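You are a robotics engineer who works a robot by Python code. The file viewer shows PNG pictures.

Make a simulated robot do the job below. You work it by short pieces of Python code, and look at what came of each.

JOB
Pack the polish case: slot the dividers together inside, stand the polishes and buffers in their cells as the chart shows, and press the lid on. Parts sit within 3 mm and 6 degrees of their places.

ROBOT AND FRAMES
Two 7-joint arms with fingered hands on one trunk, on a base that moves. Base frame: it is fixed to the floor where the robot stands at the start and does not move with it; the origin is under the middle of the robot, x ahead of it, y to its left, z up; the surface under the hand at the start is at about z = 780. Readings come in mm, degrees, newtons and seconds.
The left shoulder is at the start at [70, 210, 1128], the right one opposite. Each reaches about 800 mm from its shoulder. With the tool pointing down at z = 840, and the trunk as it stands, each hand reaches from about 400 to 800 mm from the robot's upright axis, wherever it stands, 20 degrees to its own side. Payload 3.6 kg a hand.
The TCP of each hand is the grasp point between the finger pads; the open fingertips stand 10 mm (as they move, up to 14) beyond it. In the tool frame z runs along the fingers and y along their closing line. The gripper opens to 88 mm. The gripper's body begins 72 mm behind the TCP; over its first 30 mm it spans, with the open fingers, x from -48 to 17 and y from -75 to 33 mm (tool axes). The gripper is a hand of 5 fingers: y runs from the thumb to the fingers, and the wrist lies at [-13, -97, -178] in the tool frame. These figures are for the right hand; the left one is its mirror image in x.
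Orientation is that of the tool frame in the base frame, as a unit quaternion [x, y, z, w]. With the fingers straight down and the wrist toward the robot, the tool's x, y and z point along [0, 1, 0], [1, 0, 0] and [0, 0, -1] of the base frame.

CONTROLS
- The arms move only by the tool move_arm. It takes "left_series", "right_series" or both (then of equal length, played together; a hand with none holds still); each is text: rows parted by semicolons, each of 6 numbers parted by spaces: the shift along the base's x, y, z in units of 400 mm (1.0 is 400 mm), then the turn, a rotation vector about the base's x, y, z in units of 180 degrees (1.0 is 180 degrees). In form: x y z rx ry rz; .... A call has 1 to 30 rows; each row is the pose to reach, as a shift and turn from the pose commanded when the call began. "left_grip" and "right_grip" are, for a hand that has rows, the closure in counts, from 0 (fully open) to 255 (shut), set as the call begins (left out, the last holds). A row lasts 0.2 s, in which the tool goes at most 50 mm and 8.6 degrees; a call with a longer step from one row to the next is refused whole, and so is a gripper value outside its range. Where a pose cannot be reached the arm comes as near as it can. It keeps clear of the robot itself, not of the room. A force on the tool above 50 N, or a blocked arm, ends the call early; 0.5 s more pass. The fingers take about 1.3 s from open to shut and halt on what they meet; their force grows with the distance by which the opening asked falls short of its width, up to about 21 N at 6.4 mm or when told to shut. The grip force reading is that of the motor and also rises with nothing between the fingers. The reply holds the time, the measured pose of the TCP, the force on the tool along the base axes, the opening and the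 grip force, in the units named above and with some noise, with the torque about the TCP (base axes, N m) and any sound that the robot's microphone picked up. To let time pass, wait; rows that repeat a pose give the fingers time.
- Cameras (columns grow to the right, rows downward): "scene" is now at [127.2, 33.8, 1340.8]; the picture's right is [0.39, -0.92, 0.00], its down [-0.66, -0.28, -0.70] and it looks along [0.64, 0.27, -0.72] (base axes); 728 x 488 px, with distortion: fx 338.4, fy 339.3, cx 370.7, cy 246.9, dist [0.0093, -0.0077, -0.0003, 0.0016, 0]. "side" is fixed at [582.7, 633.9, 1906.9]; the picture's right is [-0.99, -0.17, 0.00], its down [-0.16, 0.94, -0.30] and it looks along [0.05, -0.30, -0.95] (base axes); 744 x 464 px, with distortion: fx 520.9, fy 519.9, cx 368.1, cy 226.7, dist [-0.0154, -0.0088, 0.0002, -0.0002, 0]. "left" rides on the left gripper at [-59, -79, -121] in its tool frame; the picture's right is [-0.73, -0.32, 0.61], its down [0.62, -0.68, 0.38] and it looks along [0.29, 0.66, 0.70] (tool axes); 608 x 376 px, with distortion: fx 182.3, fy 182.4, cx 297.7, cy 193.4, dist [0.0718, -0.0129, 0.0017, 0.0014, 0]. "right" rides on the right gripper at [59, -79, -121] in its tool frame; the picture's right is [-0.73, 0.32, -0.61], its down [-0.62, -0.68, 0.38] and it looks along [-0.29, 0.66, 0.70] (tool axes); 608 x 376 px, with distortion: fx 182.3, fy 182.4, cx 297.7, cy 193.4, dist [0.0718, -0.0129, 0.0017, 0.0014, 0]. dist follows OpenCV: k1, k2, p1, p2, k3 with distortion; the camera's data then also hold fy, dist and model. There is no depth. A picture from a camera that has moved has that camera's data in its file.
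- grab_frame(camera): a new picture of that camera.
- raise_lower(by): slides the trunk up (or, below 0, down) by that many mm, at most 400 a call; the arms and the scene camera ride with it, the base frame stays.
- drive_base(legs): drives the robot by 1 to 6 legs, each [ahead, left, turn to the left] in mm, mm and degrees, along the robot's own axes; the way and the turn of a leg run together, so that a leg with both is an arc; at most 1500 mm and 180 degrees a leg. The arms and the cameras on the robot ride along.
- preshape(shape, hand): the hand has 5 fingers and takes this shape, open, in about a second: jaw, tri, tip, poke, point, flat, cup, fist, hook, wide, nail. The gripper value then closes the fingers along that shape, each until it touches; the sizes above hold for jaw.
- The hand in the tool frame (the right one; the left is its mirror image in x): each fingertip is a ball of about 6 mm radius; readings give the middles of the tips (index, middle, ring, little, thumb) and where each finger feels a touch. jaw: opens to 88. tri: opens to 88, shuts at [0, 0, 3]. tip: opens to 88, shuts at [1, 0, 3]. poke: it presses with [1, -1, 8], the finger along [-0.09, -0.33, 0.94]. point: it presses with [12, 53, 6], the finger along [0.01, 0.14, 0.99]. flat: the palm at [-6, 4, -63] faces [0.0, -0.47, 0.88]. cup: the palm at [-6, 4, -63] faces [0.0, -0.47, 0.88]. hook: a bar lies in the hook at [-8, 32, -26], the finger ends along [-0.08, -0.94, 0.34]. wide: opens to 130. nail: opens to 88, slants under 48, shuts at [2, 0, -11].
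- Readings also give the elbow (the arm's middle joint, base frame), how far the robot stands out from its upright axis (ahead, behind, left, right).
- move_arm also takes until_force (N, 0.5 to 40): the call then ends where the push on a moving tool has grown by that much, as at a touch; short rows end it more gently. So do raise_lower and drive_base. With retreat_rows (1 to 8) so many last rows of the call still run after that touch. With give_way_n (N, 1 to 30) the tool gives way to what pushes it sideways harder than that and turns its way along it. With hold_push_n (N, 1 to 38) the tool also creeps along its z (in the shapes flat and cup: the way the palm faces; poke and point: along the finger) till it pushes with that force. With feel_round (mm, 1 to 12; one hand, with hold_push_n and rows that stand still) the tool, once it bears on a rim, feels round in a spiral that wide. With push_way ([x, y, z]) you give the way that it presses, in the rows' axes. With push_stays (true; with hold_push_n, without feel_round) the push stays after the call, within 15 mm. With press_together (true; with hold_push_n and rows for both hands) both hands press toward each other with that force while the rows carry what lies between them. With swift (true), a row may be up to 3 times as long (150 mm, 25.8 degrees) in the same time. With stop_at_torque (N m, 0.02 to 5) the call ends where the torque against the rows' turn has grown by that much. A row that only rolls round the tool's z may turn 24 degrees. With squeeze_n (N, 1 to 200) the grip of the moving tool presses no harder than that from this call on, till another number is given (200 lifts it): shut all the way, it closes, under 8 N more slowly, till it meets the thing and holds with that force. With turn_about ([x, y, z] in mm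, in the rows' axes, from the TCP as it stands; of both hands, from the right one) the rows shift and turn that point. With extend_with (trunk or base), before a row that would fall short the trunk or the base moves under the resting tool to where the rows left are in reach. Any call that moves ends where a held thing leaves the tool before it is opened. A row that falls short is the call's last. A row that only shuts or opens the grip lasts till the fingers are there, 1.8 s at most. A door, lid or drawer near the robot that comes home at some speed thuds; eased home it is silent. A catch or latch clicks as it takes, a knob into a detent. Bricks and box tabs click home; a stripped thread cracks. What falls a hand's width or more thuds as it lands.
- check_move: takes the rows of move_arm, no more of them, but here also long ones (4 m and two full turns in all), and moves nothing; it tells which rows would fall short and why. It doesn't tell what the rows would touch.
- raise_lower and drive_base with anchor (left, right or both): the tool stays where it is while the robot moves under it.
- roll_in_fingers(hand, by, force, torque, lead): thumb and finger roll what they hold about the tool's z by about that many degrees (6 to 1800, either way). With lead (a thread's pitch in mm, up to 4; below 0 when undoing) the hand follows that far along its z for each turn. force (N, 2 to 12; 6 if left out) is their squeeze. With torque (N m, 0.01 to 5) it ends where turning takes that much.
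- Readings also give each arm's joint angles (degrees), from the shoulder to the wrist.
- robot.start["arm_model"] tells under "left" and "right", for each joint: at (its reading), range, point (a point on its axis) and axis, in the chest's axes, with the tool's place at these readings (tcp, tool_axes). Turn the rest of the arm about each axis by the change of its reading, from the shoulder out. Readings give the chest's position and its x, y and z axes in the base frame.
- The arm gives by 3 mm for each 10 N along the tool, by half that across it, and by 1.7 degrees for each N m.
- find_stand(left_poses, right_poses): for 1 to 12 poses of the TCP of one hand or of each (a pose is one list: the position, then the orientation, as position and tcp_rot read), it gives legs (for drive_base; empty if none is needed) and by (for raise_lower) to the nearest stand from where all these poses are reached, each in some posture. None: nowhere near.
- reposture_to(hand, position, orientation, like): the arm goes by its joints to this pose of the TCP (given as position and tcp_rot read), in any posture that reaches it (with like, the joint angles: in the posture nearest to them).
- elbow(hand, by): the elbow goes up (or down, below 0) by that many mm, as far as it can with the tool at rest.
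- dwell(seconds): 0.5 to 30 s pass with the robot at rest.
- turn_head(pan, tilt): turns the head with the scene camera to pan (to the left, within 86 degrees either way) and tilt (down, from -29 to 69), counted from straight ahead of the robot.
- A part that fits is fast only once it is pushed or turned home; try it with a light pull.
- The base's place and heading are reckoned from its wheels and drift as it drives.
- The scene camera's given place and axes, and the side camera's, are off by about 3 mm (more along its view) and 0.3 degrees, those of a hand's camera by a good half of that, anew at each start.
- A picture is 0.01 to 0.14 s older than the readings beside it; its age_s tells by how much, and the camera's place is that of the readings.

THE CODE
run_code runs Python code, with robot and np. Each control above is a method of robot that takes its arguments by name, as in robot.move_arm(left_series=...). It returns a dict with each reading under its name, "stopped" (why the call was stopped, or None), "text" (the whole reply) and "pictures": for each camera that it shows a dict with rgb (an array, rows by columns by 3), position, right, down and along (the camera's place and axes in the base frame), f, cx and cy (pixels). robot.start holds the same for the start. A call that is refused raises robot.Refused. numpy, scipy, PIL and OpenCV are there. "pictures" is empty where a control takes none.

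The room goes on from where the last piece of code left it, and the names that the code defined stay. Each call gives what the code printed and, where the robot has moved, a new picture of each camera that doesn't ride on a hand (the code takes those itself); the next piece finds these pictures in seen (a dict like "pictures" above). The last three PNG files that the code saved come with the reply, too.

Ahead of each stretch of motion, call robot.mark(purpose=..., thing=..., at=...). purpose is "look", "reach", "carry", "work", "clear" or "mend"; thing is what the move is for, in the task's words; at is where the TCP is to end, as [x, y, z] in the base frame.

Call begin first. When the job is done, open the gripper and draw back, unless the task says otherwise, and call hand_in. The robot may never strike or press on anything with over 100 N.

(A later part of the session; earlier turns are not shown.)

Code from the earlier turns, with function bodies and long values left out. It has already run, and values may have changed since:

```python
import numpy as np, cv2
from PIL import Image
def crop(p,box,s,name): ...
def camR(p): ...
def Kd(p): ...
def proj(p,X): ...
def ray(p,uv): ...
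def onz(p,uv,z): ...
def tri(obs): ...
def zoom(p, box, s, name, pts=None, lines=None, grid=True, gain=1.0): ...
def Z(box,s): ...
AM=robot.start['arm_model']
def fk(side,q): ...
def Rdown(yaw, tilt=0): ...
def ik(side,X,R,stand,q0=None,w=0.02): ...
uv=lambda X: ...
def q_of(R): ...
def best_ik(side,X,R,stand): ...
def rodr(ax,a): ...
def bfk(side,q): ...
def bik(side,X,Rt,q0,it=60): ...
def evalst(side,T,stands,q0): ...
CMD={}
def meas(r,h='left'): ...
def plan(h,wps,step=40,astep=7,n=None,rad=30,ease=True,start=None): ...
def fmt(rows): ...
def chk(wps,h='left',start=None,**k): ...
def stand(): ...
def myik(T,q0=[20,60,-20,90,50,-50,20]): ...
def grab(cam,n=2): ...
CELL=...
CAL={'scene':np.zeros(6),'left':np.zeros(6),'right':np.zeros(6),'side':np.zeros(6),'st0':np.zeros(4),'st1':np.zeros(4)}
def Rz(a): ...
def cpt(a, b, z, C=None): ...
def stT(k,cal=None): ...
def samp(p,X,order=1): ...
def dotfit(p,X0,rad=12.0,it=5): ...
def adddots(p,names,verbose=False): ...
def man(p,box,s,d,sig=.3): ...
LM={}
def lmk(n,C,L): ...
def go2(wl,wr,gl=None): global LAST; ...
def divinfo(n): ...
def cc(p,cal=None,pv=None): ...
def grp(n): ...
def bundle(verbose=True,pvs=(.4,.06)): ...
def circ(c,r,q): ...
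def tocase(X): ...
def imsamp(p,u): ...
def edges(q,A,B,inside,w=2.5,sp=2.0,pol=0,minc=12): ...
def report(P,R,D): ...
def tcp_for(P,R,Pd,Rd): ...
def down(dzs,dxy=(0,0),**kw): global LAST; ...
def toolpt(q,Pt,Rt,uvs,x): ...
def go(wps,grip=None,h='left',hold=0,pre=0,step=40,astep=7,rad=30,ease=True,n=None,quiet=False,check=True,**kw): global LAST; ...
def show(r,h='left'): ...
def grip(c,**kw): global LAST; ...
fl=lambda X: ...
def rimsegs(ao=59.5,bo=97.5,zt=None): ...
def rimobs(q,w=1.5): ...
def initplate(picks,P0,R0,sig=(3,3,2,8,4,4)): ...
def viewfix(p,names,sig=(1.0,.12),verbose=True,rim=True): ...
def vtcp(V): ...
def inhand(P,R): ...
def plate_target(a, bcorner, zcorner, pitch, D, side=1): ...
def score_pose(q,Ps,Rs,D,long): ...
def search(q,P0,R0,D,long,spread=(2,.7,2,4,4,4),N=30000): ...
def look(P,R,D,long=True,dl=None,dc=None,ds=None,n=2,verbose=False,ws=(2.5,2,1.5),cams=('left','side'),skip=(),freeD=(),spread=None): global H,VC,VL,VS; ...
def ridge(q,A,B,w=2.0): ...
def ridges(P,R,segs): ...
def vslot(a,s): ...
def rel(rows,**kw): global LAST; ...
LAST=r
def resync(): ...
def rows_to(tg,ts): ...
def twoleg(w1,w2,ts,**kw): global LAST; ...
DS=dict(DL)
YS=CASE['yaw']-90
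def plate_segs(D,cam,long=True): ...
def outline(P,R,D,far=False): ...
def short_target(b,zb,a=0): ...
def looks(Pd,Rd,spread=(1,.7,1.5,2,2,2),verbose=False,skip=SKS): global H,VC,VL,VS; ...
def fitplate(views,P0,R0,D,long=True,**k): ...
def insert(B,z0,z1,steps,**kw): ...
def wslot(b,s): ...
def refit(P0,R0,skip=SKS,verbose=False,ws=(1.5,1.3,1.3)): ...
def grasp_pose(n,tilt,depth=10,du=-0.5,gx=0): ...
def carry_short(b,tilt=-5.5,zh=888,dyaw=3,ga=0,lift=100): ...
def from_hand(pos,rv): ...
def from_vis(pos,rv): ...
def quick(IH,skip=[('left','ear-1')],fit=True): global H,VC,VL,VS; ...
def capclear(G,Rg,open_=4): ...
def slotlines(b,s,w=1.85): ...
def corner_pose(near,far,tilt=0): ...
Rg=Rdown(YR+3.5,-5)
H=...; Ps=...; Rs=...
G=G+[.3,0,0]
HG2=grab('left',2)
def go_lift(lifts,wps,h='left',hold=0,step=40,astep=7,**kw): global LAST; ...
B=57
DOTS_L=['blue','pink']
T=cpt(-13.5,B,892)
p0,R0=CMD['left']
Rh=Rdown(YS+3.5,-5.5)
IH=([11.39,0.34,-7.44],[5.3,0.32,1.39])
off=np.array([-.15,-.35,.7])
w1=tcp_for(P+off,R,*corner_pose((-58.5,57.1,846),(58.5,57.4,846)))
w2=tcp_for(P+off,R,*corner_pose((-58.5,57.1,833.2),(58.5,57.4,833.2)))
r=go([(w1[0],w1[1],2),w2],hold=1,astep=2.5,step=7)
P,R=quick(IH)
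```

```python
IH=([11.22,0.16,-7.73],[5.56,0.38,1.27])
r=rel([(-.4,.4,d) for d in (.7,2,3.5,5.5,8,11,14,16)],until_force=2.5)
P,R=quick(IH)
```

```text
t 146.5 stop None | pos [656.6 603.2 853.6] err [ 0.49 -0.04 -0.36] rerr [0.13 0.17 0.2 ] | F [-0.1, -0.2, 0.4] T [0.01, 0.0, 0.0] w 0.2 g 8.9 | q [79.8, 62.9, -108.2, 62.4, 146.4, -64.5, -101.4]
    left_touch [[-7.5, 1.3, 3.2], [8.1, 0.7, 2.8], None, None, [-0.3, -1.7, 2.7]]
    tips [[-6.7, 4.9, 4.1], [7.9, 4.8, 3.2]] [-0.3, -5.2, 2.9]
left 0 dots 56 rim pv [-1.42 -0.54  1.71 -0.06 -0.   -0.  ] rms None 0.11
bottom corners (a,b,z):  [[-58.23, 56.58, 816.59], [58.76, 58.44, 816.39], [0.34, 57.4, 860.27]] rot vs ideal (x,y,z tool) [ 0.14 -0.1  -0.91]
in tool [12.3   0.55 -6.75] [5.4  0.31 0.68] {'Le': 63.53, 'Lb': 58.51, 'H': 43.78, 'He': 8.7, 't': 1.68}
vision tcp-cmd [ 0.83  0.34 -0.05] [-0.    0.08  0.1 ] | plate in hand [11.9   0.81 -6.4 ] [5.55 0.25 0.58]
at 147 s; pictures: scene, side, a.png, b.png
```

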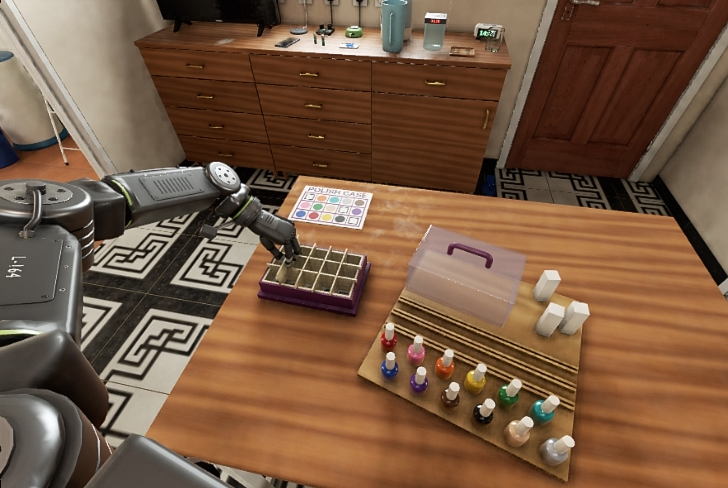

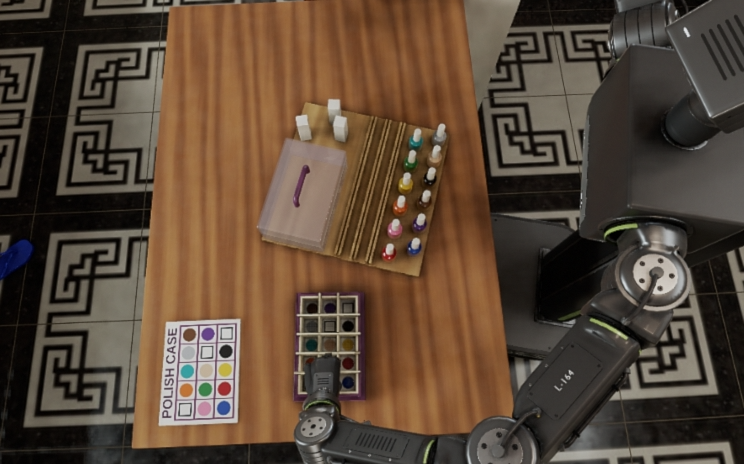

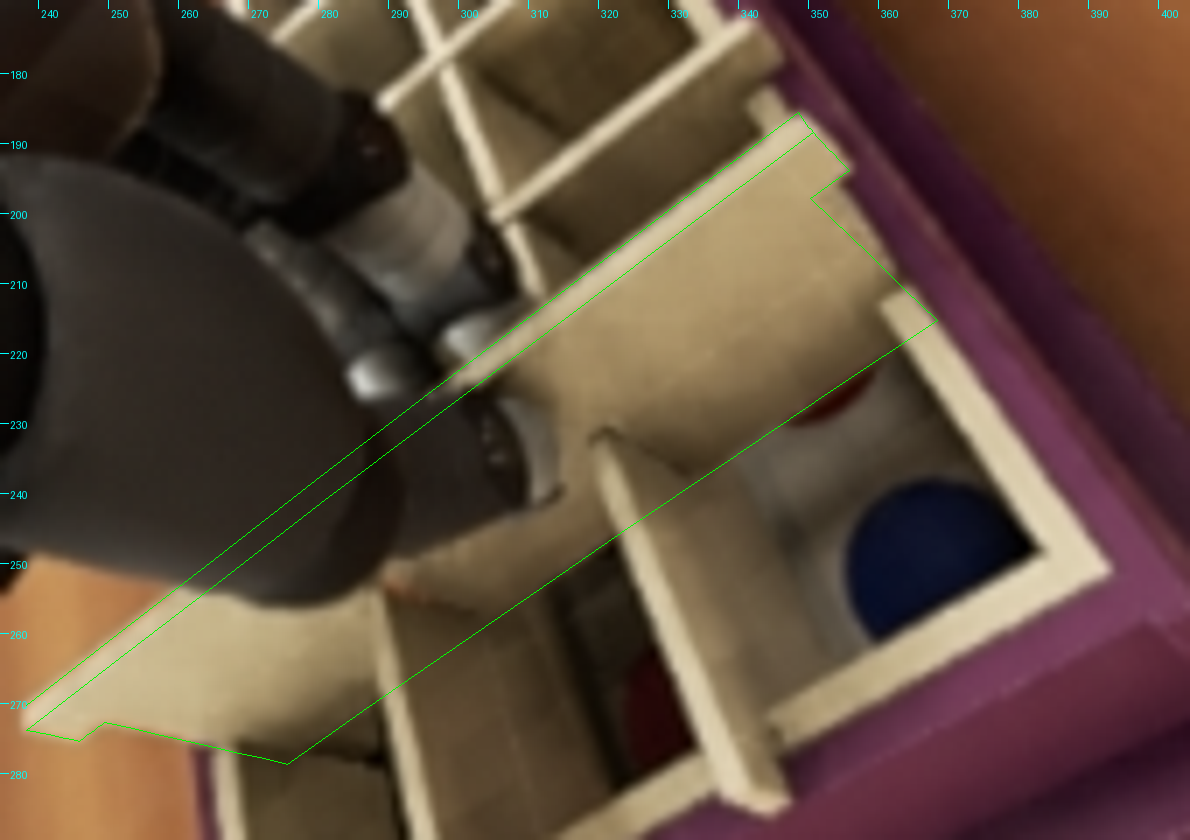

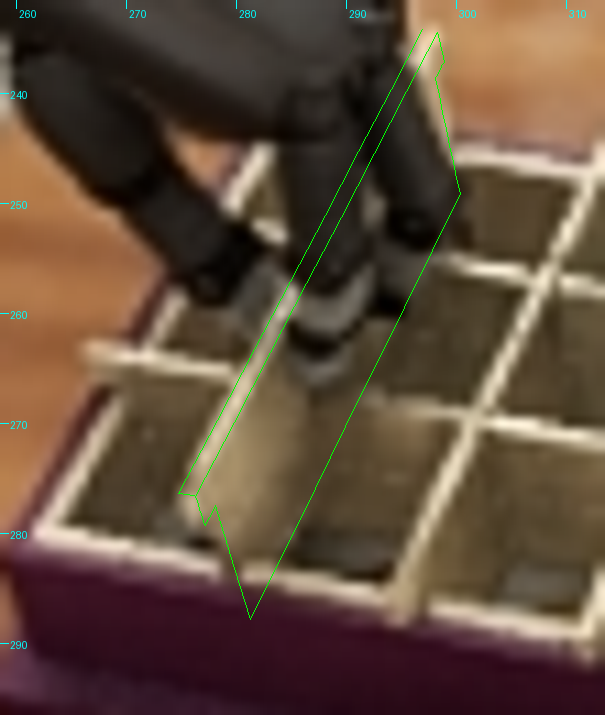

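```python
robot.mark(purpose='clear',thing='short divider',at=fl(CMD['left'][0]))
r=grip(214)
H={c:grab(c,2) for c in ['left','scene','side']}
VL=viewfix(H['left'],DOTS_L)
zoom(VL,(235,170,405,290),7,'a.png',lines=outline(*short_target(B,797.5),DS))
VC=viewfix(H['scene'],[]); zoom(VC,(250,230,380,325),9,'b.png',lines=outline(*short_target(B,797.5),DS))
```

```text
t 148.3 stop None | pos [656.5 603.3 853.5] err [ 0.39  0.06 -0.46] rerr [0.13 0.17 0.2 ] | F [-0.2, 0.17, -0.23] T [-0.04, -0.01, 0.0] w 12.3 g 0.1 | q [79.8, 62.9, -108.2, 62.4, 146.3, -64.5, -101.4]
    tips [[-6.7, 13.1, 4.3], [7.6, 13.7, 2.9], [21.2, -6.4, -46.7], [31.0, -7.1, -53.6], [0.1, -13.4, 3.0]]
left 0 dots 75 rim pv [-1.2  -1.35  1.3  -0.04 -0.01 -0.01] rms None 0.11
scene 0 dots 62 rim pv [ 0.01  0.05  0.09  0.03  0.   -0.01] rms None 0.21
at 148 s; pictures: scene, side, a.png, b.png
```

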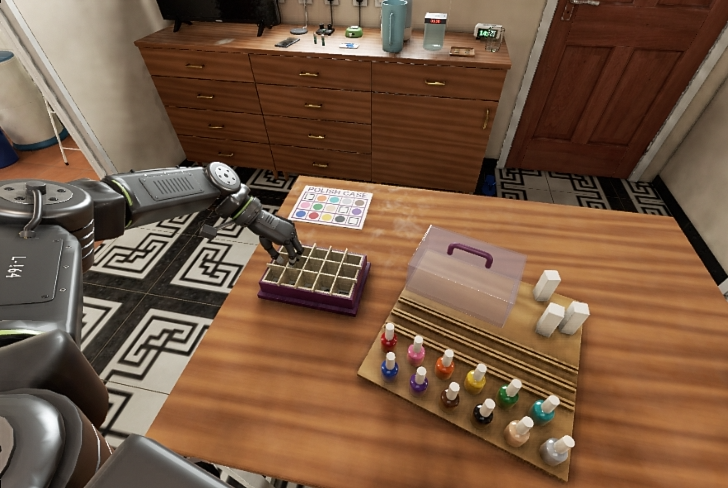

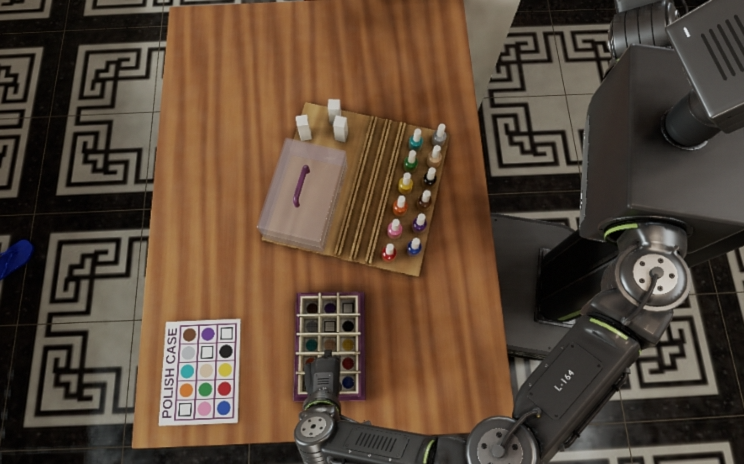

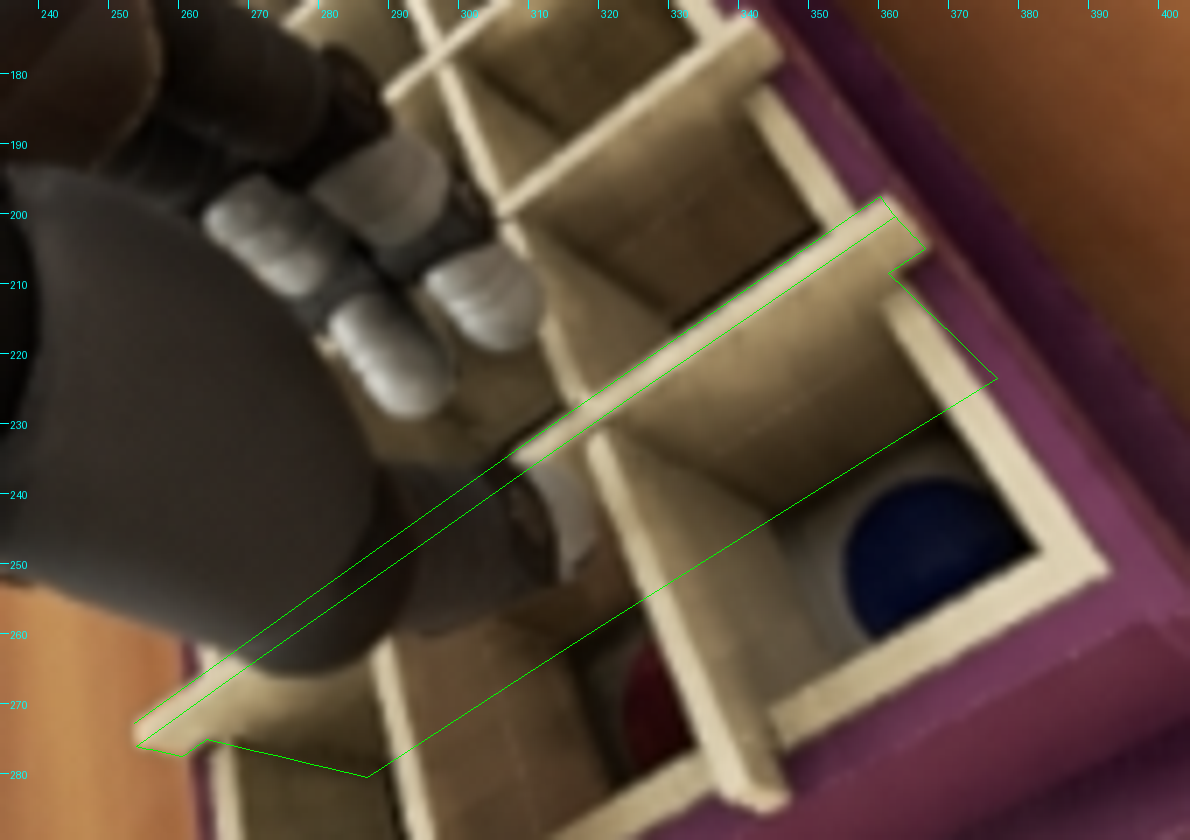

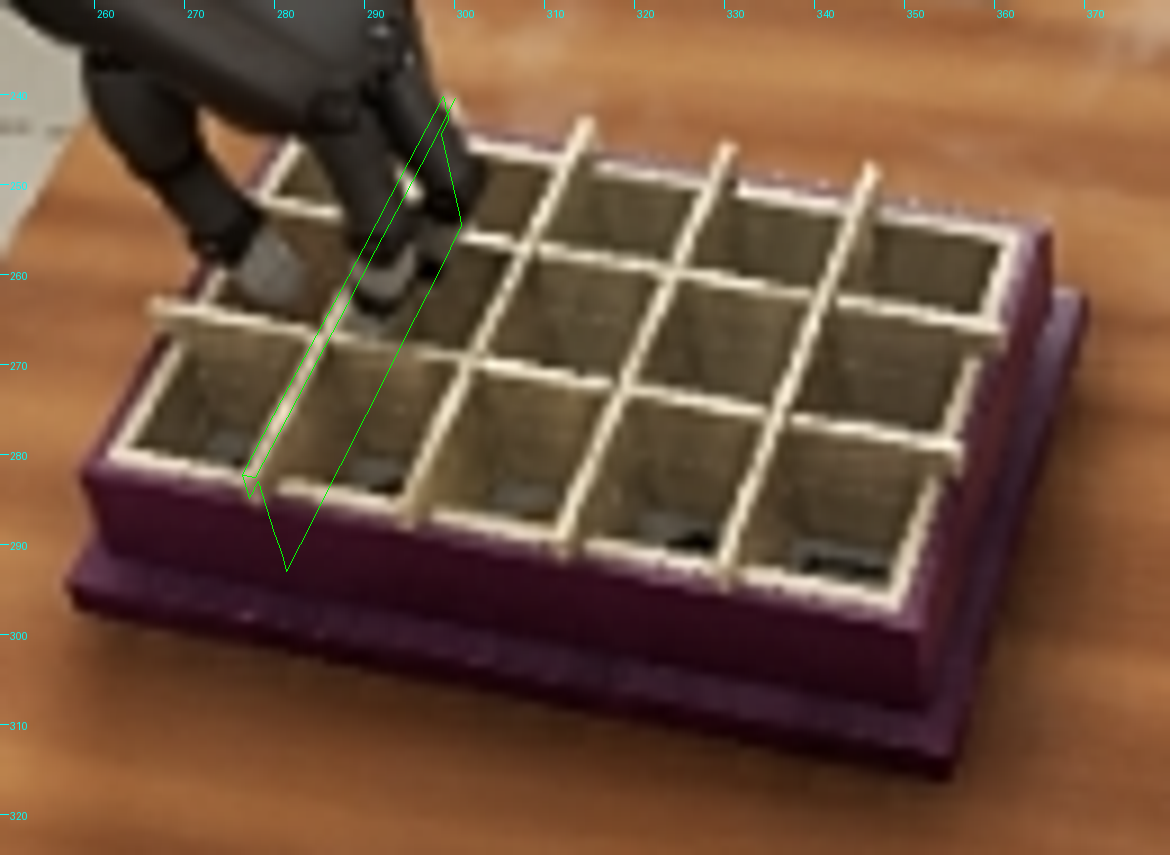

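```python
print({k:LAST[k] for k in LAST if k not in('text','pictures')})
S=grab('side',2); Image.fromarray(S['rgb']).crop((380,0,744,260)).resize((1274,910),Image.BICUBIC).save('a.png')
RH=grab('right',1); Image.fromarray(RH['rgb']).resize((1216,752),Image.BICUBIC).save('b.png')
```

```text
{'stopped': None, 'clock': 148.3, 'left_position': [656.5, 603.3, 853.5], 'left_tcp_rot': [0.994, 0.104, 0.001, 0.046], 'left_ft_force': [0.7, 0.4, 0.6], 'left_mean force': [-0.2, 0.17, -0.23], 'left_torque': [-0.04, -0.01, 0.0], 'left_gripper_width': 12.3, 'left_grasp_force': 0.1, 'left_shape': 'tri', 'left_fingertips': [[-6.7, 13.1, 4.3], [7.6, 13.7, 2.9], [21.2, -6.4, -46.7], [31.0, -7.1, -53.6], [0.1, -13.4, 3.0]], 'left_joint angles': [79.8, 62.9, -108.2, 62.4, 146.3, -64.5, -101.4], 'left_elbow': [383.4, 680.8, 1148.0], 'right_position': [607.3, -169.2, 1130.9], 'right_tcp_rot': [0.708, 0.706, 0.0, -0.001], 'right_ft_force': [-0.7, 0.1, 0.7], 'right_mean force': [0.09, 0.04, 0.13], 'right_torque': [0.0, -0.03, 0.0], 'right_gripper_width': 87.8, 'right_grasp_force': 0.1, 'right_shape': 'jaw', 'right_fingertips': [[4.7, 49.7, 1.3], [-9.2, 49.6, 2.9], [-22.7, 50.2, -0.3], [-35.7, 47.3, -16.6], [0.0, -50.6, 0.9]], 'right_joint angles': [142.2, 85.8, -120.2, 116.9, -95.9, 76.2, -148.4], 'right_elbow': [260.0, -305.2, 1213.6], "left joints allow a turn about the tool's z of": [20.0, -50.0], 'trunk travel left (down, up)': [-725.0, 215.0], 'robot x, y, heading': [153.2, 211.4, -0.1], 'stands out': [559.0, 267.0, 568.0, 580.0], 'chest position': [153.9, 210.1, 1187.8], 'chest axes': [[1.0, -0.002, -0.0022], [0.002, 1.0, -0.0001], [0.0022, 0.0001, 1.0]], 'head pan, tilt': [23.1, 45.6]}
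at 148 s; pictures: a.png, b.png
```

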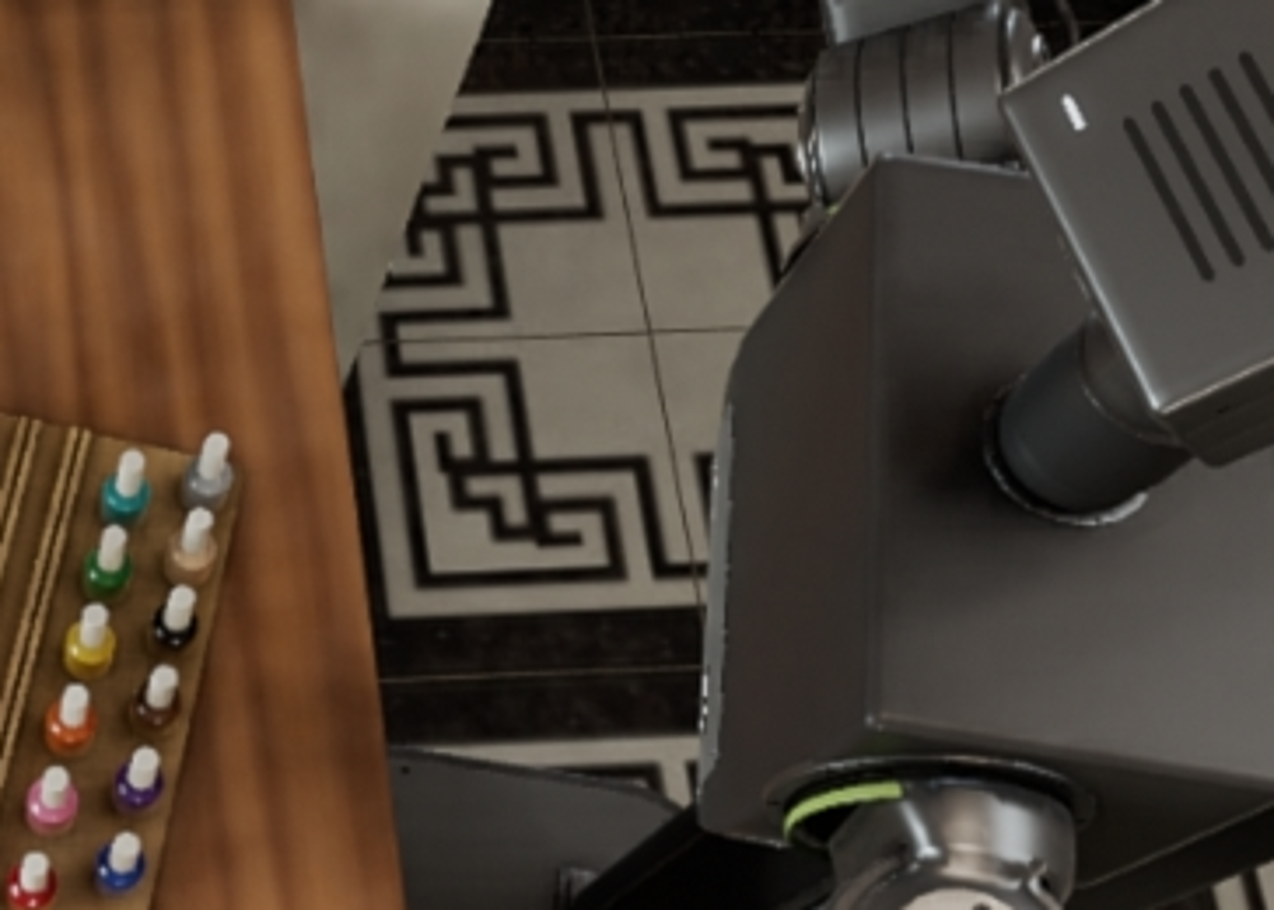

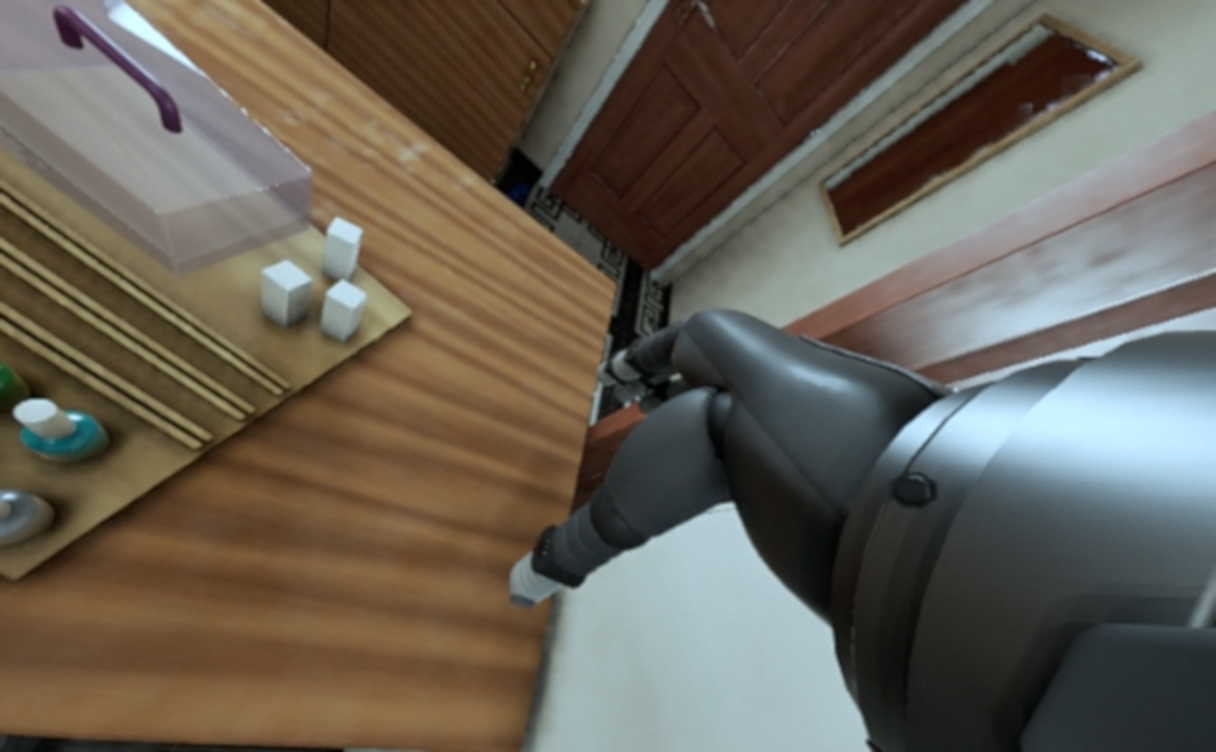

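```python
qs=cc(S); qr=cc(RH)
z=Z((380,0,744,260),3.5)
for zz in (0,400,780,1100):
    print('wall edge',zz,onz(qs,[z(490,2),z(420,180),z(346,378)],zz).round().tolist())
print('table right edge',onz(qr,[(614/2,286/2),(580/2,470/2),(545/2,640/2),(527/2,745/2)],780).round().tolist())
print('floor line?',onz(qr,[(598/2,420/2),(640/2,400/2),(660/2,285/2)],0).round().tolist())
print(robot.start['stands out'],robot.start['right_elbow'],robot.start['right_position'])
def bc(n): return np.mean([LM[n+'_'+k] for k in('FL','FR','NL','NR')],0)
def byaw(n):
    d=(LM[n+'_FL']+LM[n+'_FR']-LM[n+'_NL']-LM[n+'_NR']); e=(LM[n+'_FL']-LM[n+'_FR']+LM[n+'_NL']-LM[n+'_NR'])
    return np.degrees(np.arctan2(d[1]-e[0],d[0]+e[1]))
print([(n,bc(n).round(1),round(byaw(n),1)) for n in 'ABC'])
print(AM['left']['range'])
BOT=['red','pink','orange','yellow','green','teal','blue','purple','brown','black','beige','gray']
def cell(n,z=866): i,j=CELL[n]; return cpt(j*38,i*38,z)
print(CELL)
```

```text
wall edge 0 [[196.0, -1137.0, 0.0], [261.0, -852.0, 0.0], [323.0, -559.0, 0.0]]
wall edge 400 [[277.0, -766.0, 400.0], [328.0, -540.0, 400.0], [377.0, -309.0, 400.0]]
wall edge 780 [[353.0, -413.0, 780.0], [391.0, -245.0, 780.0], [428.0, -72.0, 780.0]]
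wall edge 1100 [[418.0, -116.0, 1100.0], [445.0, 4.0, 1100.0], [471.0, 128.0, 1100.0]]
table right edge [[1253.0, -244.0, 780.0], [814.0, -346.0, 780.0], [600.0, -391.0, 780.0], [515.0, -413.0, 780.0]]
floor line? [[1555.0, -720.0, 0.0], [1848.0, -904.0, 0.0], [2861.0, -750.0, 0.0]]
[607.0, 267.0, 582.0, 311.0] [331.1, -251.8, 1279.6] [542.6, 35.4, 1120.6]
[('A', array([827.8,  78.5, 865.8]), np.float64(19.8)), ('B', array([764.6,  26.1, 865.8]), np.float64(8.8)), ('C', array([742.7,  66.8, 865.8]), np.float64(-2.9))]
[[-66.0, 170.0], [-23.0, 147.0], [-147.0, 147.0], [2.0, 144.0], [-164.0, 164.0], [-81.0, 81.0], [-172.0, 172.0]]
{'brown': (-2, 1), 'purple': (-2, 0), 'sqA': (-2, -1), 'gray': (-1, 1), 'sqB': (-1, 0), 'black': (-1, -1), 'teal': (0, 1), 'beige': (0, 0), 'yellow': (0, -1), 'orange': (1, 1), 'green': (1, 0), 'red': (1, -1), 'sqC': (2, 1), 'pink': (2, 0), 'blue': (2, -1)}
at 148 s; pictures: none, as the robot has not moved
```

```python
q0=LAST['left_joint angles']; q0=[80,20,-110,90,40,-70,80]
def margins(st,pts,yaws,side='left',q0=q0):
    T={(k,y):(X,y) for k,X in pts.items() for y in yaws}
    q,m=evalst(side,T,[st],q0); return m.reshape(len(pts),len(yaws)),q.reshape(len(pts),len(yaws),7)
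np.set_printoptions(linewidth=200,suppress=True,precision=2)
pts={n:np.r_[LM[n][:2],862] for n in ['red','teal','blue','black','gray']}
pts.update({n+'_hi':np.r_[LM[n][:2],960] for n in ['red','teal','blue','gray']})
pts.update({'c_'+n:cell(n,868) for n in ['brown','sqA','sqC','blue']}); pts.update({'c_'+n+'_hi':cell(n,960) for n in ['brown','sqA','sqC','blue']})
pts.update({n:np.r_[bc(n)[:2],858] for n in 'ABC'}); pts['lid']=np.array([792,243,900.]); pts['lid_c']=cpt(0,0,985)
yaws=[-80,-70,-50,-35,-20,-4,10,20,55]
for st in [(153.9,210.1,0,1188),(160,130,0,1188),(175,150,-4,1170)]:
    m,q=margins(st,pts,yaws); print(st,yaws)
    for k,row in zip(pts,m): print('  %-11s'%k,row.round().astype(int))
```

```text
(153.9, 210.1, 0, 1188) [-80, -70, -50, -35, -20, -4, 10, 20, 55]
  red         [34 30 23 19 17 12  7  5  4]
  teal        [ 33  33  28  21  15  10   4   1 -76]
  blue        [23 19 13 10  8  5  2  2 -2]
  black       [30 27 23 17 12  8  6  5  0]
  gray        [  30   29   23   16   10    3  -10  -32 -111]
  red_hi      [28 24 17 12 10  9 10  9  8]
  teal_hi     [ 34  33  29  24  17  10   5   1 -68]
  blue_hi     [16 12  6  2 -1 -3  1  3  8]
  gray_hi     [  30   29   23   17   10    4   -6  -23 -101]
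  c_brown     [19 26 41 47 44 36 27 22  9]
  c_sqA       [28 35 43 38 33 30 20 14  4]
  c_sqC       [ 3 11 28 40 48 48 41 34 13]
  c_blue      [15 22 38 47 43 38 34 31  7]
  c_brown_hi  [14 21 33 37 35 29 22 18  7]
  c_sqA_hi    [22 27 35 32 27 23 16 11  4]
  c_sqC_hi    [ 0  7 22 31 36 35 30 24  7]
  c_blue_hi   [ 8 14 26 34 37 32 27 20 -2]
  A           [ -80  -68  -43  -32  -71 -107 -138 -158 -195]
  B           [ -63  -35   -1    4    1  -64 -195 -235 -258]
  C           [   6   16   20   19   17   12    6    0 -207]
  lid         [20 30 40 39 34 27 21 17  3]
  lid_c       [11 16 27 32 33 27 20 15  3]
(160, 130, 0, 1188) [-80, -70, -50, -35, -20, -4, 10, 20, 55]
  red         [36 32 24 19 16 13  9  4  1]
  teal        [38 35 29 21 15 11  8  7  1]
  blue        [-132   20   13    9    6    4    1   -9    0]
  black       [ 22  18  13  11   9   6   5   4 -14]
  gray        [ 30  28  23  16  11   8   5   4 -20]
  red_hi      [29 25 18 13  9  6  6  5  4]
  teal_hi     [32 28 24 22 20 17 14 12  2]
  blue_hi     [ 17  13   6   1 -23 -41 -41 -32   4]
  gray_hi     [ 24  21  18  17  18  14   9   5 -11]
  c_brown     [10 18 34 44 48 43 34 28 11]
  c_sqA       [21 28 42 44 38 34 29 22  5]
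  c_sqC       [-80 -53  15  30  43  50  47  42  20]
  c_blue      [ 4 11 28 37 50 50 45 42 15]
  c_brown_hi  [ 7 14 27 34 37 33 26 21  7]
  c_sqA_hi    [14 20 31 36 33 28 21 14  1]
  c_sqC_hi    [-130  -58   12   23   32   37   34   30   12]
  c_blue_hi   [-9  5 18 28 35 37 34 29  4]
  A           [ -41  -24    6   19   22   19   13    3 -108]
  B           [   8   21   25   25   23   18   13    8 -165]
  C           [31 33 36 35 29 22 16 12 -7]
  lid         [20 28 40 41 36 29 23 19  7]
  lid_c       [ 2  8 21 29 33 31 25 20  3]
(175, 150, -4, 1170) [-80, -70, -50, -35, -20, -4, 10, 20, 55]
  red         [27 23 16 11  8  6  4  0  0]
  teal        [32 29 25 19 14 11  9  7  1]
  blue        [ 15  12   5   1 -16 -28 -16 -12 -22]
  black       [ 15  12   8   6   7   5   4   4 -32]
  gray        [ 26  23  20  15  11   8   5   2 -20]
  red_hi      [21 17 10  5  1 -7 -8  0  3]
  teal_hi     [27 24 20 19 20 17 15 11  2]
  blue_hi     [   9    5  -14  -55  -87 -102  -97  -84    0]
  gray_hi     [ 20  18  15  15  17  13   8   5 -11]
  c_brown     [16 23 38 45 46 39 30 23  7]
  c_sqA       [24 31 41 34 29 25 22 17  0]
  c_sqC       [-28   5  22  35  46  49  45  39  15]
  c_blue      [ 8 16 31 41 46 40 35 33 11]
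  c_brown_hi  [10 16 28 33 33 28 21 15  3]
  c_sqA_hi    [15 20 30 30 24 20 15  8 -8]
  c_sqC_hi    [-46   0  14  24  31  34  31  26   5]
  c_blue_hi   [-9  5 18 27 34 35 31 27 -1]
  A           [-11   9  29  31  30  25  19  15 -77]
  B           [  27   29   31   30   27   20   14   10 -153]
  C           [37 40 40 34 26 20 15 12 -4]
  lid         [25 32 40 39 33 26 20 16  6]
  lid_c       [  3   9  20  27  29  27  21  14 -20]
at 148 s; pictures: none, as the robot has not moved
```

```python
T={}
for n in ['red','teal','blue','purple','brown','black','gray']:
    T[n]=(np.r_[LM[n][:2],862],-48); T[n+'h']=(np.r_[LM[n][:2],940],-48)
for n in ['brown','purple','orange','pink','blue']:
    T['c'+n]=(cell(n,868),-35); T['ch'+n]=(cell(n,960),-35)
for n in ['sqA','sqC']:
    T['c'+n]=(cell(n,865),10); T['ch'+n]=(cell(n,950),10)
for n in 'ABC':
    T[n]=(np.r_[bc(n)[:2],860],byaw(n)); T[n+'h']=(np.r_[bc(n)[:2],945],byaw(n))
T['lid']=([792,243,900],-4); T['lidh']=([792,243,960],-4); T['lidc']=(cpt(0,0,905),10); T['lidch']=(cpt(0,0,990),10)
sts=[(x,y,h,cz) for x in (150,165,180) for y in (105,120,135,150) for h in (-4,0,4) for cz in (1160,1188,1215)]
q,m=evalst('left',T,sts,q0)
def wallclear(st):
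    x,y,h,cz=st; Rr=Rz(h); E=np.array([x,y,0])+Rr@[106,-515,0]; W=np.array([x,y,0])+Rr@[356,-392,0]; Hh=np.array([x,y,0])+Rr@[455,-380,0]
    Wp=np.array([[340+t,-450+.2*t,0] for t in range(0,500,10)]+[[340+.2*t,-450-t,0] for t in range(0,200,10)])
    pts_=np.vstack([np.linspace(E,W,10),np.linspace(W,Hh,4)]); return (np.linalg.norm(pts_[:,None]-Wp[None],axis=2).min(1)-np.r_[65,65,np.full(12,50)]).min()
o=np.argsort(-m.min(1))
for i in o[:25]:
    k=np.argsort(m[i])[:3]; print(sts[i],[(list(T)[j],int(m[i,j])) for j in k],'wall',round(wallclear(sts[i])))
```

```text
(165, 105, 4, 1188) [('brownh', 5), ('A', 5), ('purpleh', 5)] wall -6
(150, 105, 0, 1188) [('brownh', 5), ('purpleh', 6), ('blackh', 6)] wall 13
(165, 120, 0, 1215) [('brownh', 4), ('purpleh', 4), ('A', 6)] wall 15
(150, 120, -4, 1215) [('brownh', 4), ('purpleh', 4), ('blackh', 6)] wall 41
(150, 120, 0, 1160) [('brownh', 4), ('purpleh', 4), ('blackh', 6)] wall 24
(180, 105, 4, 1215) [('brownh', 4), ('purpleh', 4), ('blackh', 5)] wall -13
(150, 105, -4, 1215) [('brownh', 4), ('purpleh', 5), ('blackh', 5)] wall 27
(165, 105, 0, 1215) [('brownh', 4), ('purpleh', 4), ('blackh', 5)] wall 3
(165, 105, 4, 1160) [('brownh', 3), ('purpleh', 4), ('blackh', 5)] wall -6
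(150, 105, 0, 1160) [('brownh', 3), ('purpleh', 4), ('blackh', 5)] wall 13
(165, 120, 4, 1160) [('A', 3), ('purpleh', 4), ('brownh', 4)] wall 7
(180, 120, 4, 1215) [('A', 3), ('purpleh', 4), ('brownh', 4)] wall 1
(150, 135, -4, 1188) [('purpleh', 2), ('brownh', 3), ('blueh', 5)] wall 54
(165, 135, 0, 1188) [('purpleh', 2), ('brownh', 3), ('blueh', 4)] wall 28
(180, 120, 4, 1188) [('purpleh', 2), ('brownh', 2), ('blackh', 5)] wall 1
(165, 120, 0, 1188) [('brownh', 2), ('purpleh', 2), ('blackh', 4)] wall 15
(150, 120, -4, 1188) [('brownh', 2), ('purpleh', 2), ('blackh', 4)] wall 41
(180, 105, 4, 1188) [('brownh', 2), ('purpleh', 2), ('blackh', 4)] wall -13
(150, 105, -4, 1188) [('brownh', 2), ('purpleh', 3), ('blackh', 3)] wall 27
(165, 105, 0, 1188) [('brownh', 2), ('purpleh', 3), ('blackh', 3)] wall 3
(165, 150, -4, 1215) [('purpleh', 1), ('brownh', 2), ('blueh', 3)] wall 54
(165, 135, -4, 1215) [('purpleh', 1), ('brownh', 2), ('blueh', 3)] wall 43
(180, 150, 0, 1215) [('purpleh', 1), ('A', 2), ('brownh', 3)] wall 36
(180, 135, 4, 1188) [('A', 1), ('purpleh', 2), ('brownh', 3)] wall 16
(180, 135, 0, 1215) [('purpleh', 1), ('brownh', 2), ('blueh', 3)] wall 23
at 148 s; pictures: none, as the robot has not moved
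```

```python
for n in ['blue','purple','brown','black','gray']:
    T[n]=(np.r_[LM[n][:2],862],-65); T[n+'h']=(np.r_[LM[n][:2]+[10,0],935],-65)
sts=[(x,y,h,cz) for x in (145,155,165,175) for y in (120,130,140,150) for h in (-8,-6,-4,-2) for cz in (1188,)]
q,m=evalst('left',T,sts,q0)
o=np.argsort(-m.min(1))
for i in o[:30]:
    k=np.argsort(m[i])[:4]; print(sts[i],[(list(T)[j],int(m[i,j])) for j in k],'wall',round(wallclear(sts[i])))
i=o[0]
for j,k in enumerate(T): print(k,q[i,j].round())
```

```text
(145, 120, -4, 1188) [('brownh', 10), ('purpleh', 11), ('blackh', 12), ('A', 12)] wall 43
(155, 120, -2, 1188) [('brownh', 10), ('purpleh', 11), ('blackh', 11), ('A', 13)] wall 29
(145, 140, -6, 1188) [('brownh', 9), ('purpleh', 10), ('A', 10), ('blackh', 11)] wall 63
(145, 130, -6, 1188) [('brownh', 9), ('purpleh', 10), ('blackh', 11), ('blueh', 13)] wall 53
(145, 120, -6, 1188) [('brownh', 9), ('purpleh', 10), ('blackh', 10), ('brown', 13)] wall 44
(155, 140, -4, 1188) [('brownh', 9), ('purpleh', 9), ('A', 11), ('blackh', 11)] wall 53
(155, 130, -4, 1188) [('brownh', 9), ('purpleh', 9), ('blackh', 10), ('blueh', 12)] wall 47
(165, 140, -2, 1188) [('brownh', 8), ('purpleh', 8), ('blackh', 11), ('A', 11)] wall 38
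(155, 120, -4, 1188) [('brownh', 8), ('purpleh', 9), ('blackh', 10), ('brown', 13)] wall 39
(145, 150, -8, 1188) [('purpleh', 8), ('brownh', 8), ('blackh', 10), ('blueh', 10)] wall 68
(165, 130, -2, 1188) [('brownh', 8), ('purpleh', 8), ('blackh', 10), ('blueh', 11)] wall 30
(155, 130, -2, 1188) [('A', 8), ('brownh', 10), ('purpleh', 11), ('blackh', 12)] wall 36
(145, 140, -8, 1188) [('brownh', 8), ('purpleh', 8), ('blackh', 10), ('blueh', 11)] wall 58
(165, 120, -2, 1188) [('brownh', 8), ('purpleh', 9), ('blackh', 9), ('blueh', 12)] wall 22
(145, 130, -8, 1188) [('brownh', 8), ('purpleh', 8), ('blackh', 9), ('blueh', 12)] wall 48
(155, 150, -6, 1188) [('purpleh', 7), ('brownh', 8), ('blueh', 10), ('blackh', 10)] wall 68
(145, 120, -8, 1188) [('brownh', 7), ('blackh', 8), ('purpleh', 9), ('brown', 12)] wall 38
(155, 140, -6, 1188) [('brownh', 7), ('purpleh', 8), ('blackh', 9), ('blueh', 10)] wall 59
(155, 130, -6, 1188) [('brownh', 7), ('purpleh', 8), ('blackh', 9), ('blueh', 11)] wall 50
(165, 150, -4, 1188) [('purpleh', 7), ('brownh', 7), ('blueh', 9), ('blackh', 10)] wall 54
(155, 120, -6, 1188) [('brownh', 7), ('purpleh', 8), ('blackh', 8), ('brown', 11)] wall 41
(165, 140, -4, 1188) [('brownh', 7), ('purpleh', 7), ('blackh', 9), ('blueh', 9)] wall 46
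(165, 130, -4, 1188) [('brownh', 7), ('purpleh', 7), ('blackh', 8), ('blueh', 10)] wall 39
(145, 130, -4, 1188) [('A', 6), ('brownh', 11), ('purpleh', 11), ('blackh', 12)] wall 52
(175, 140, -2, 1188) [('purpleh', 6), ('brownh', 6), ('blackh', 9), ('blueh', 9)] wall 32
(165, 120, -4, 1188) [('brownh', 6), ('purpleh', 7), ('blackh', 8), ('blueh', 11)] wall 33
(175, 150, -2, 1188) [('purpleh', 6), ('brownh', 7), ('blueh', 8), ('blackh', 9)] wall 41
(165, 150, -2, 1188) [('A', 6), ('purpleh', 8), ('brownh', 9), ('blueh', 10)] wall 46
(155, 150, -8, 1188) [('purpleh', 6), ('brownh', 6), ('blueh', 8), ('blackh', 8)] wall 66
(175, 130, -2, 1188) [('brownh', 6), ('purpleh', 6), ('blackh', 8), ('blueh', 9)] wall 24
red [ 71.  77. -98. 119.  69. -32.   4.]
redh [ 83.  81. -97. 125.  80. -42.   2.]
teal [  80.   28. -108.  116.   37.  -53.   64.]
tealh [  96.   28. -110.  121.   50.  -52.   66.]
blue [ 70.  79. -99. 125.  81. -33. -18.]
blueh [ 83.  82. -99. 129.  91. -43. -19.]
purple [  70.   70. -100.  128.   65.  -35.    2.]
purpleh [  84.   73. -100.  132.   79.  -42.   -1.]
brown [  72.   61. -102.  129.   53.  -39.   19.]
brownh [  86.   62. -102.  133.   68.  -44.   16.]
black [  74.   50. -104.  128.   46.  -43.   32.]
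blackh [  88.   51. -104.  132.   60.  -45.   30.]
gray [  78.   27. -107.  119.   41.  -48.   49.]
grayh [  92.   27. -107.  123.   54.  -48.   50.]
cbrown [ 73.  67. -94.  76. 109. -37. -34.]
chbrown [ 87.  71. -96.  83. 106. -47. -27.]
cpurple [ 74.  74. -96.  88. 103. -34. -27.]
chpurple [ 87.  78. -96.  94. 102. -46. -21.]
corange [ 65.  70. -83.  59. 125. -48. -61.]
chorange [ 85.  75. -94.  66. 121. -55. -51.]
cpink [ 63.  78. -85.  64. 131. -47. -66.]
chpink [ 85.  83. -95.  71. 122. -56. -55.]
cblue [ 68.  86. -94.  76. 132. -42. -65.]
chblue [ 85.  91. -95.  82. 120. -54. -52.]
csqA [ 71.  78. -96. 111.  40. -49.  70.]
chsqA [ 85.  83. -97. 117.  52. -58.  60.]
csqC [ 71.  78. -95.  76.  77. -31.  23.]
chsqC [ 84.  82. -94.  82.  79. -44.  20.]
A [  77.   -8. -101.   32.   53.  -62.   79.]
Ah [  92.   -3. -113.   45.   70.  -66.   83.]
B [  83.   -3. -111.   57.   55.  -64.   90.]
Bh [  97.   -2. -116.   65.   69.  -65.   91.]
C [  85.   10. -111.   76.   49.  -59.   87.]
Ch [  99.   11. -115.   83.   63.  -60.   87.]
lid [  86.   36. -104.   83.   54.  -52.   64.]
lidh [  96.   37. -108.   86.   62.  -54.   63.]
lidc [ 77.  83. -95. 100.  58. -43.  46.]
lidch [ 90.  86. -94. 103.  67. -56.  39.]
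at 148 s; pictures: none, as the robot has not moved
```

```python
p0,R0=CMD['left']
W=np.array([700,470,965.])
robot.mark(purpose='clear',thing='short divider',at=fl(W))
r=go([(p0+[0,0,70],R0,35),(W,Rdown(-25))],hold=0)
robot.mark(purpose='reach',thing='buffer',at=fl(np.r_[bc('A')[:2],861]))
r=robot.preshape(shape='tip',hand='left'); LAST=r; show(r); print(r['left_fingertips'])
REF={c:grab(c,3) for c in ['left','scene','side']}
Image.fromarray(REF['left']['rgb']).resize((1216,752),Image.BICUBIC).save('a.png')
```

```text
t 151.0 stop None | pos [697.9 469.9 964. ] err [-2.1 -0.1 -1. ] rerr [0.29 0.18 0.25] | F [-0.1, 0.2, 0.0] T [0.0, -0.01, 0.04] w 12.3 g 0.2 | q [108.0, 62.3, -121.5, 105.3, 78.9, -38.2, 24.4]
t 151.9 stop None | pos [698.  470.2 963.9] err [-2.   0.2 -1.1] rerr [0.29 0.18 0.25] | F [0.6, -0.1, -0.7] T [0.05, 0.02, -0.02] w 76.3 g 0.1 | q [107.9, 62.4, -121.5, 105.3, 79.0, -38.2, 24.3]
[[-0.3, 48.8, 2.1], [6.6, -3.1, -37.5], [21.2, -6.4, -46.7], [31.2, -7.3, -51.8], [-0.2, -50.6, 1.6]]
at 152 s; pictures: scene, side, a.png
```

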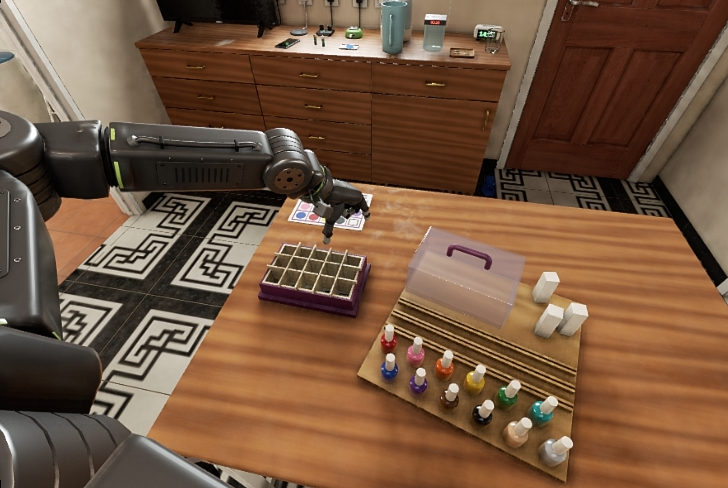

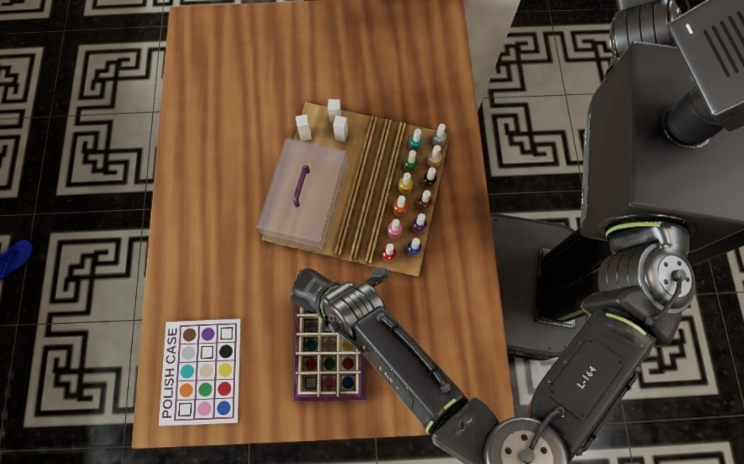

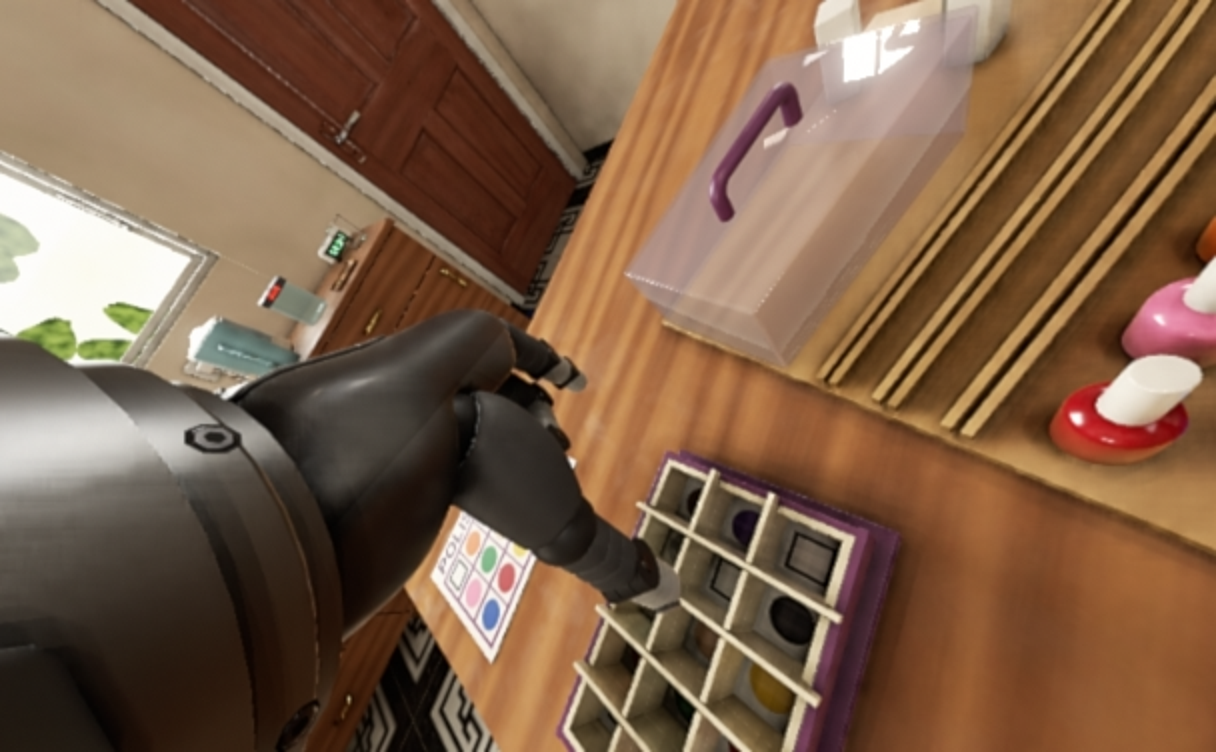

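```python
st_before=LAST['robot x, y, heading']; ch_before=(np.array(LAST['chest position']),np.array(LAST['chest axes']))
r=robot.drive_base(legs=[[2,-76,-5.4]]); LAST=r
print(r['stopped'],r['robot x, y, heading'],r['chest position'],r['left_position'],r['right_position'],r['right_elbow'],r['clock'])
STAND=2; CAL['st2']=np.zeros(4)
a=np.array(st_before); b=np.array(r['robot x, y, heading']); Rd_=Rz(b[2]-a[2])
for h in CMD:
    p,Rr=CMD[h]; CMD[h]=(np.r_[b[:2],0]+Rd_@(p-np.r_[a[:2],0]),Rd_@Rr)
show(r)
NEW={c:grab(c,3) for c in ['left','scene','side']}
Image.fromarray(NEW['left']['rgb']).resize((1216,752),Image.BICUBIC).save('a.png')
```

```text
None [147.3, 137.1, -5.2] [152.1, 135.9, 1190.6] [721.8, 345.6, 964.3] [571.0, -283.8, 1131.3] [211.5, -384.3, 1216.9] 153.8
t 153.8 stop None | pos [721.8 345.6 964.3] err [ 6.88 -0.47 -0.7 ] rerr [0.14 0.21 0.  ] | F [-0.5, -0.1, 0.4] T [0.02, -0.01, 0.02] w 87.9 g 0.2 | q [107.9, 62.4, -121.5, 105.3, 79.0, -38.2, 24.3]
at 154 s; pictures: scene, side, a.png
```

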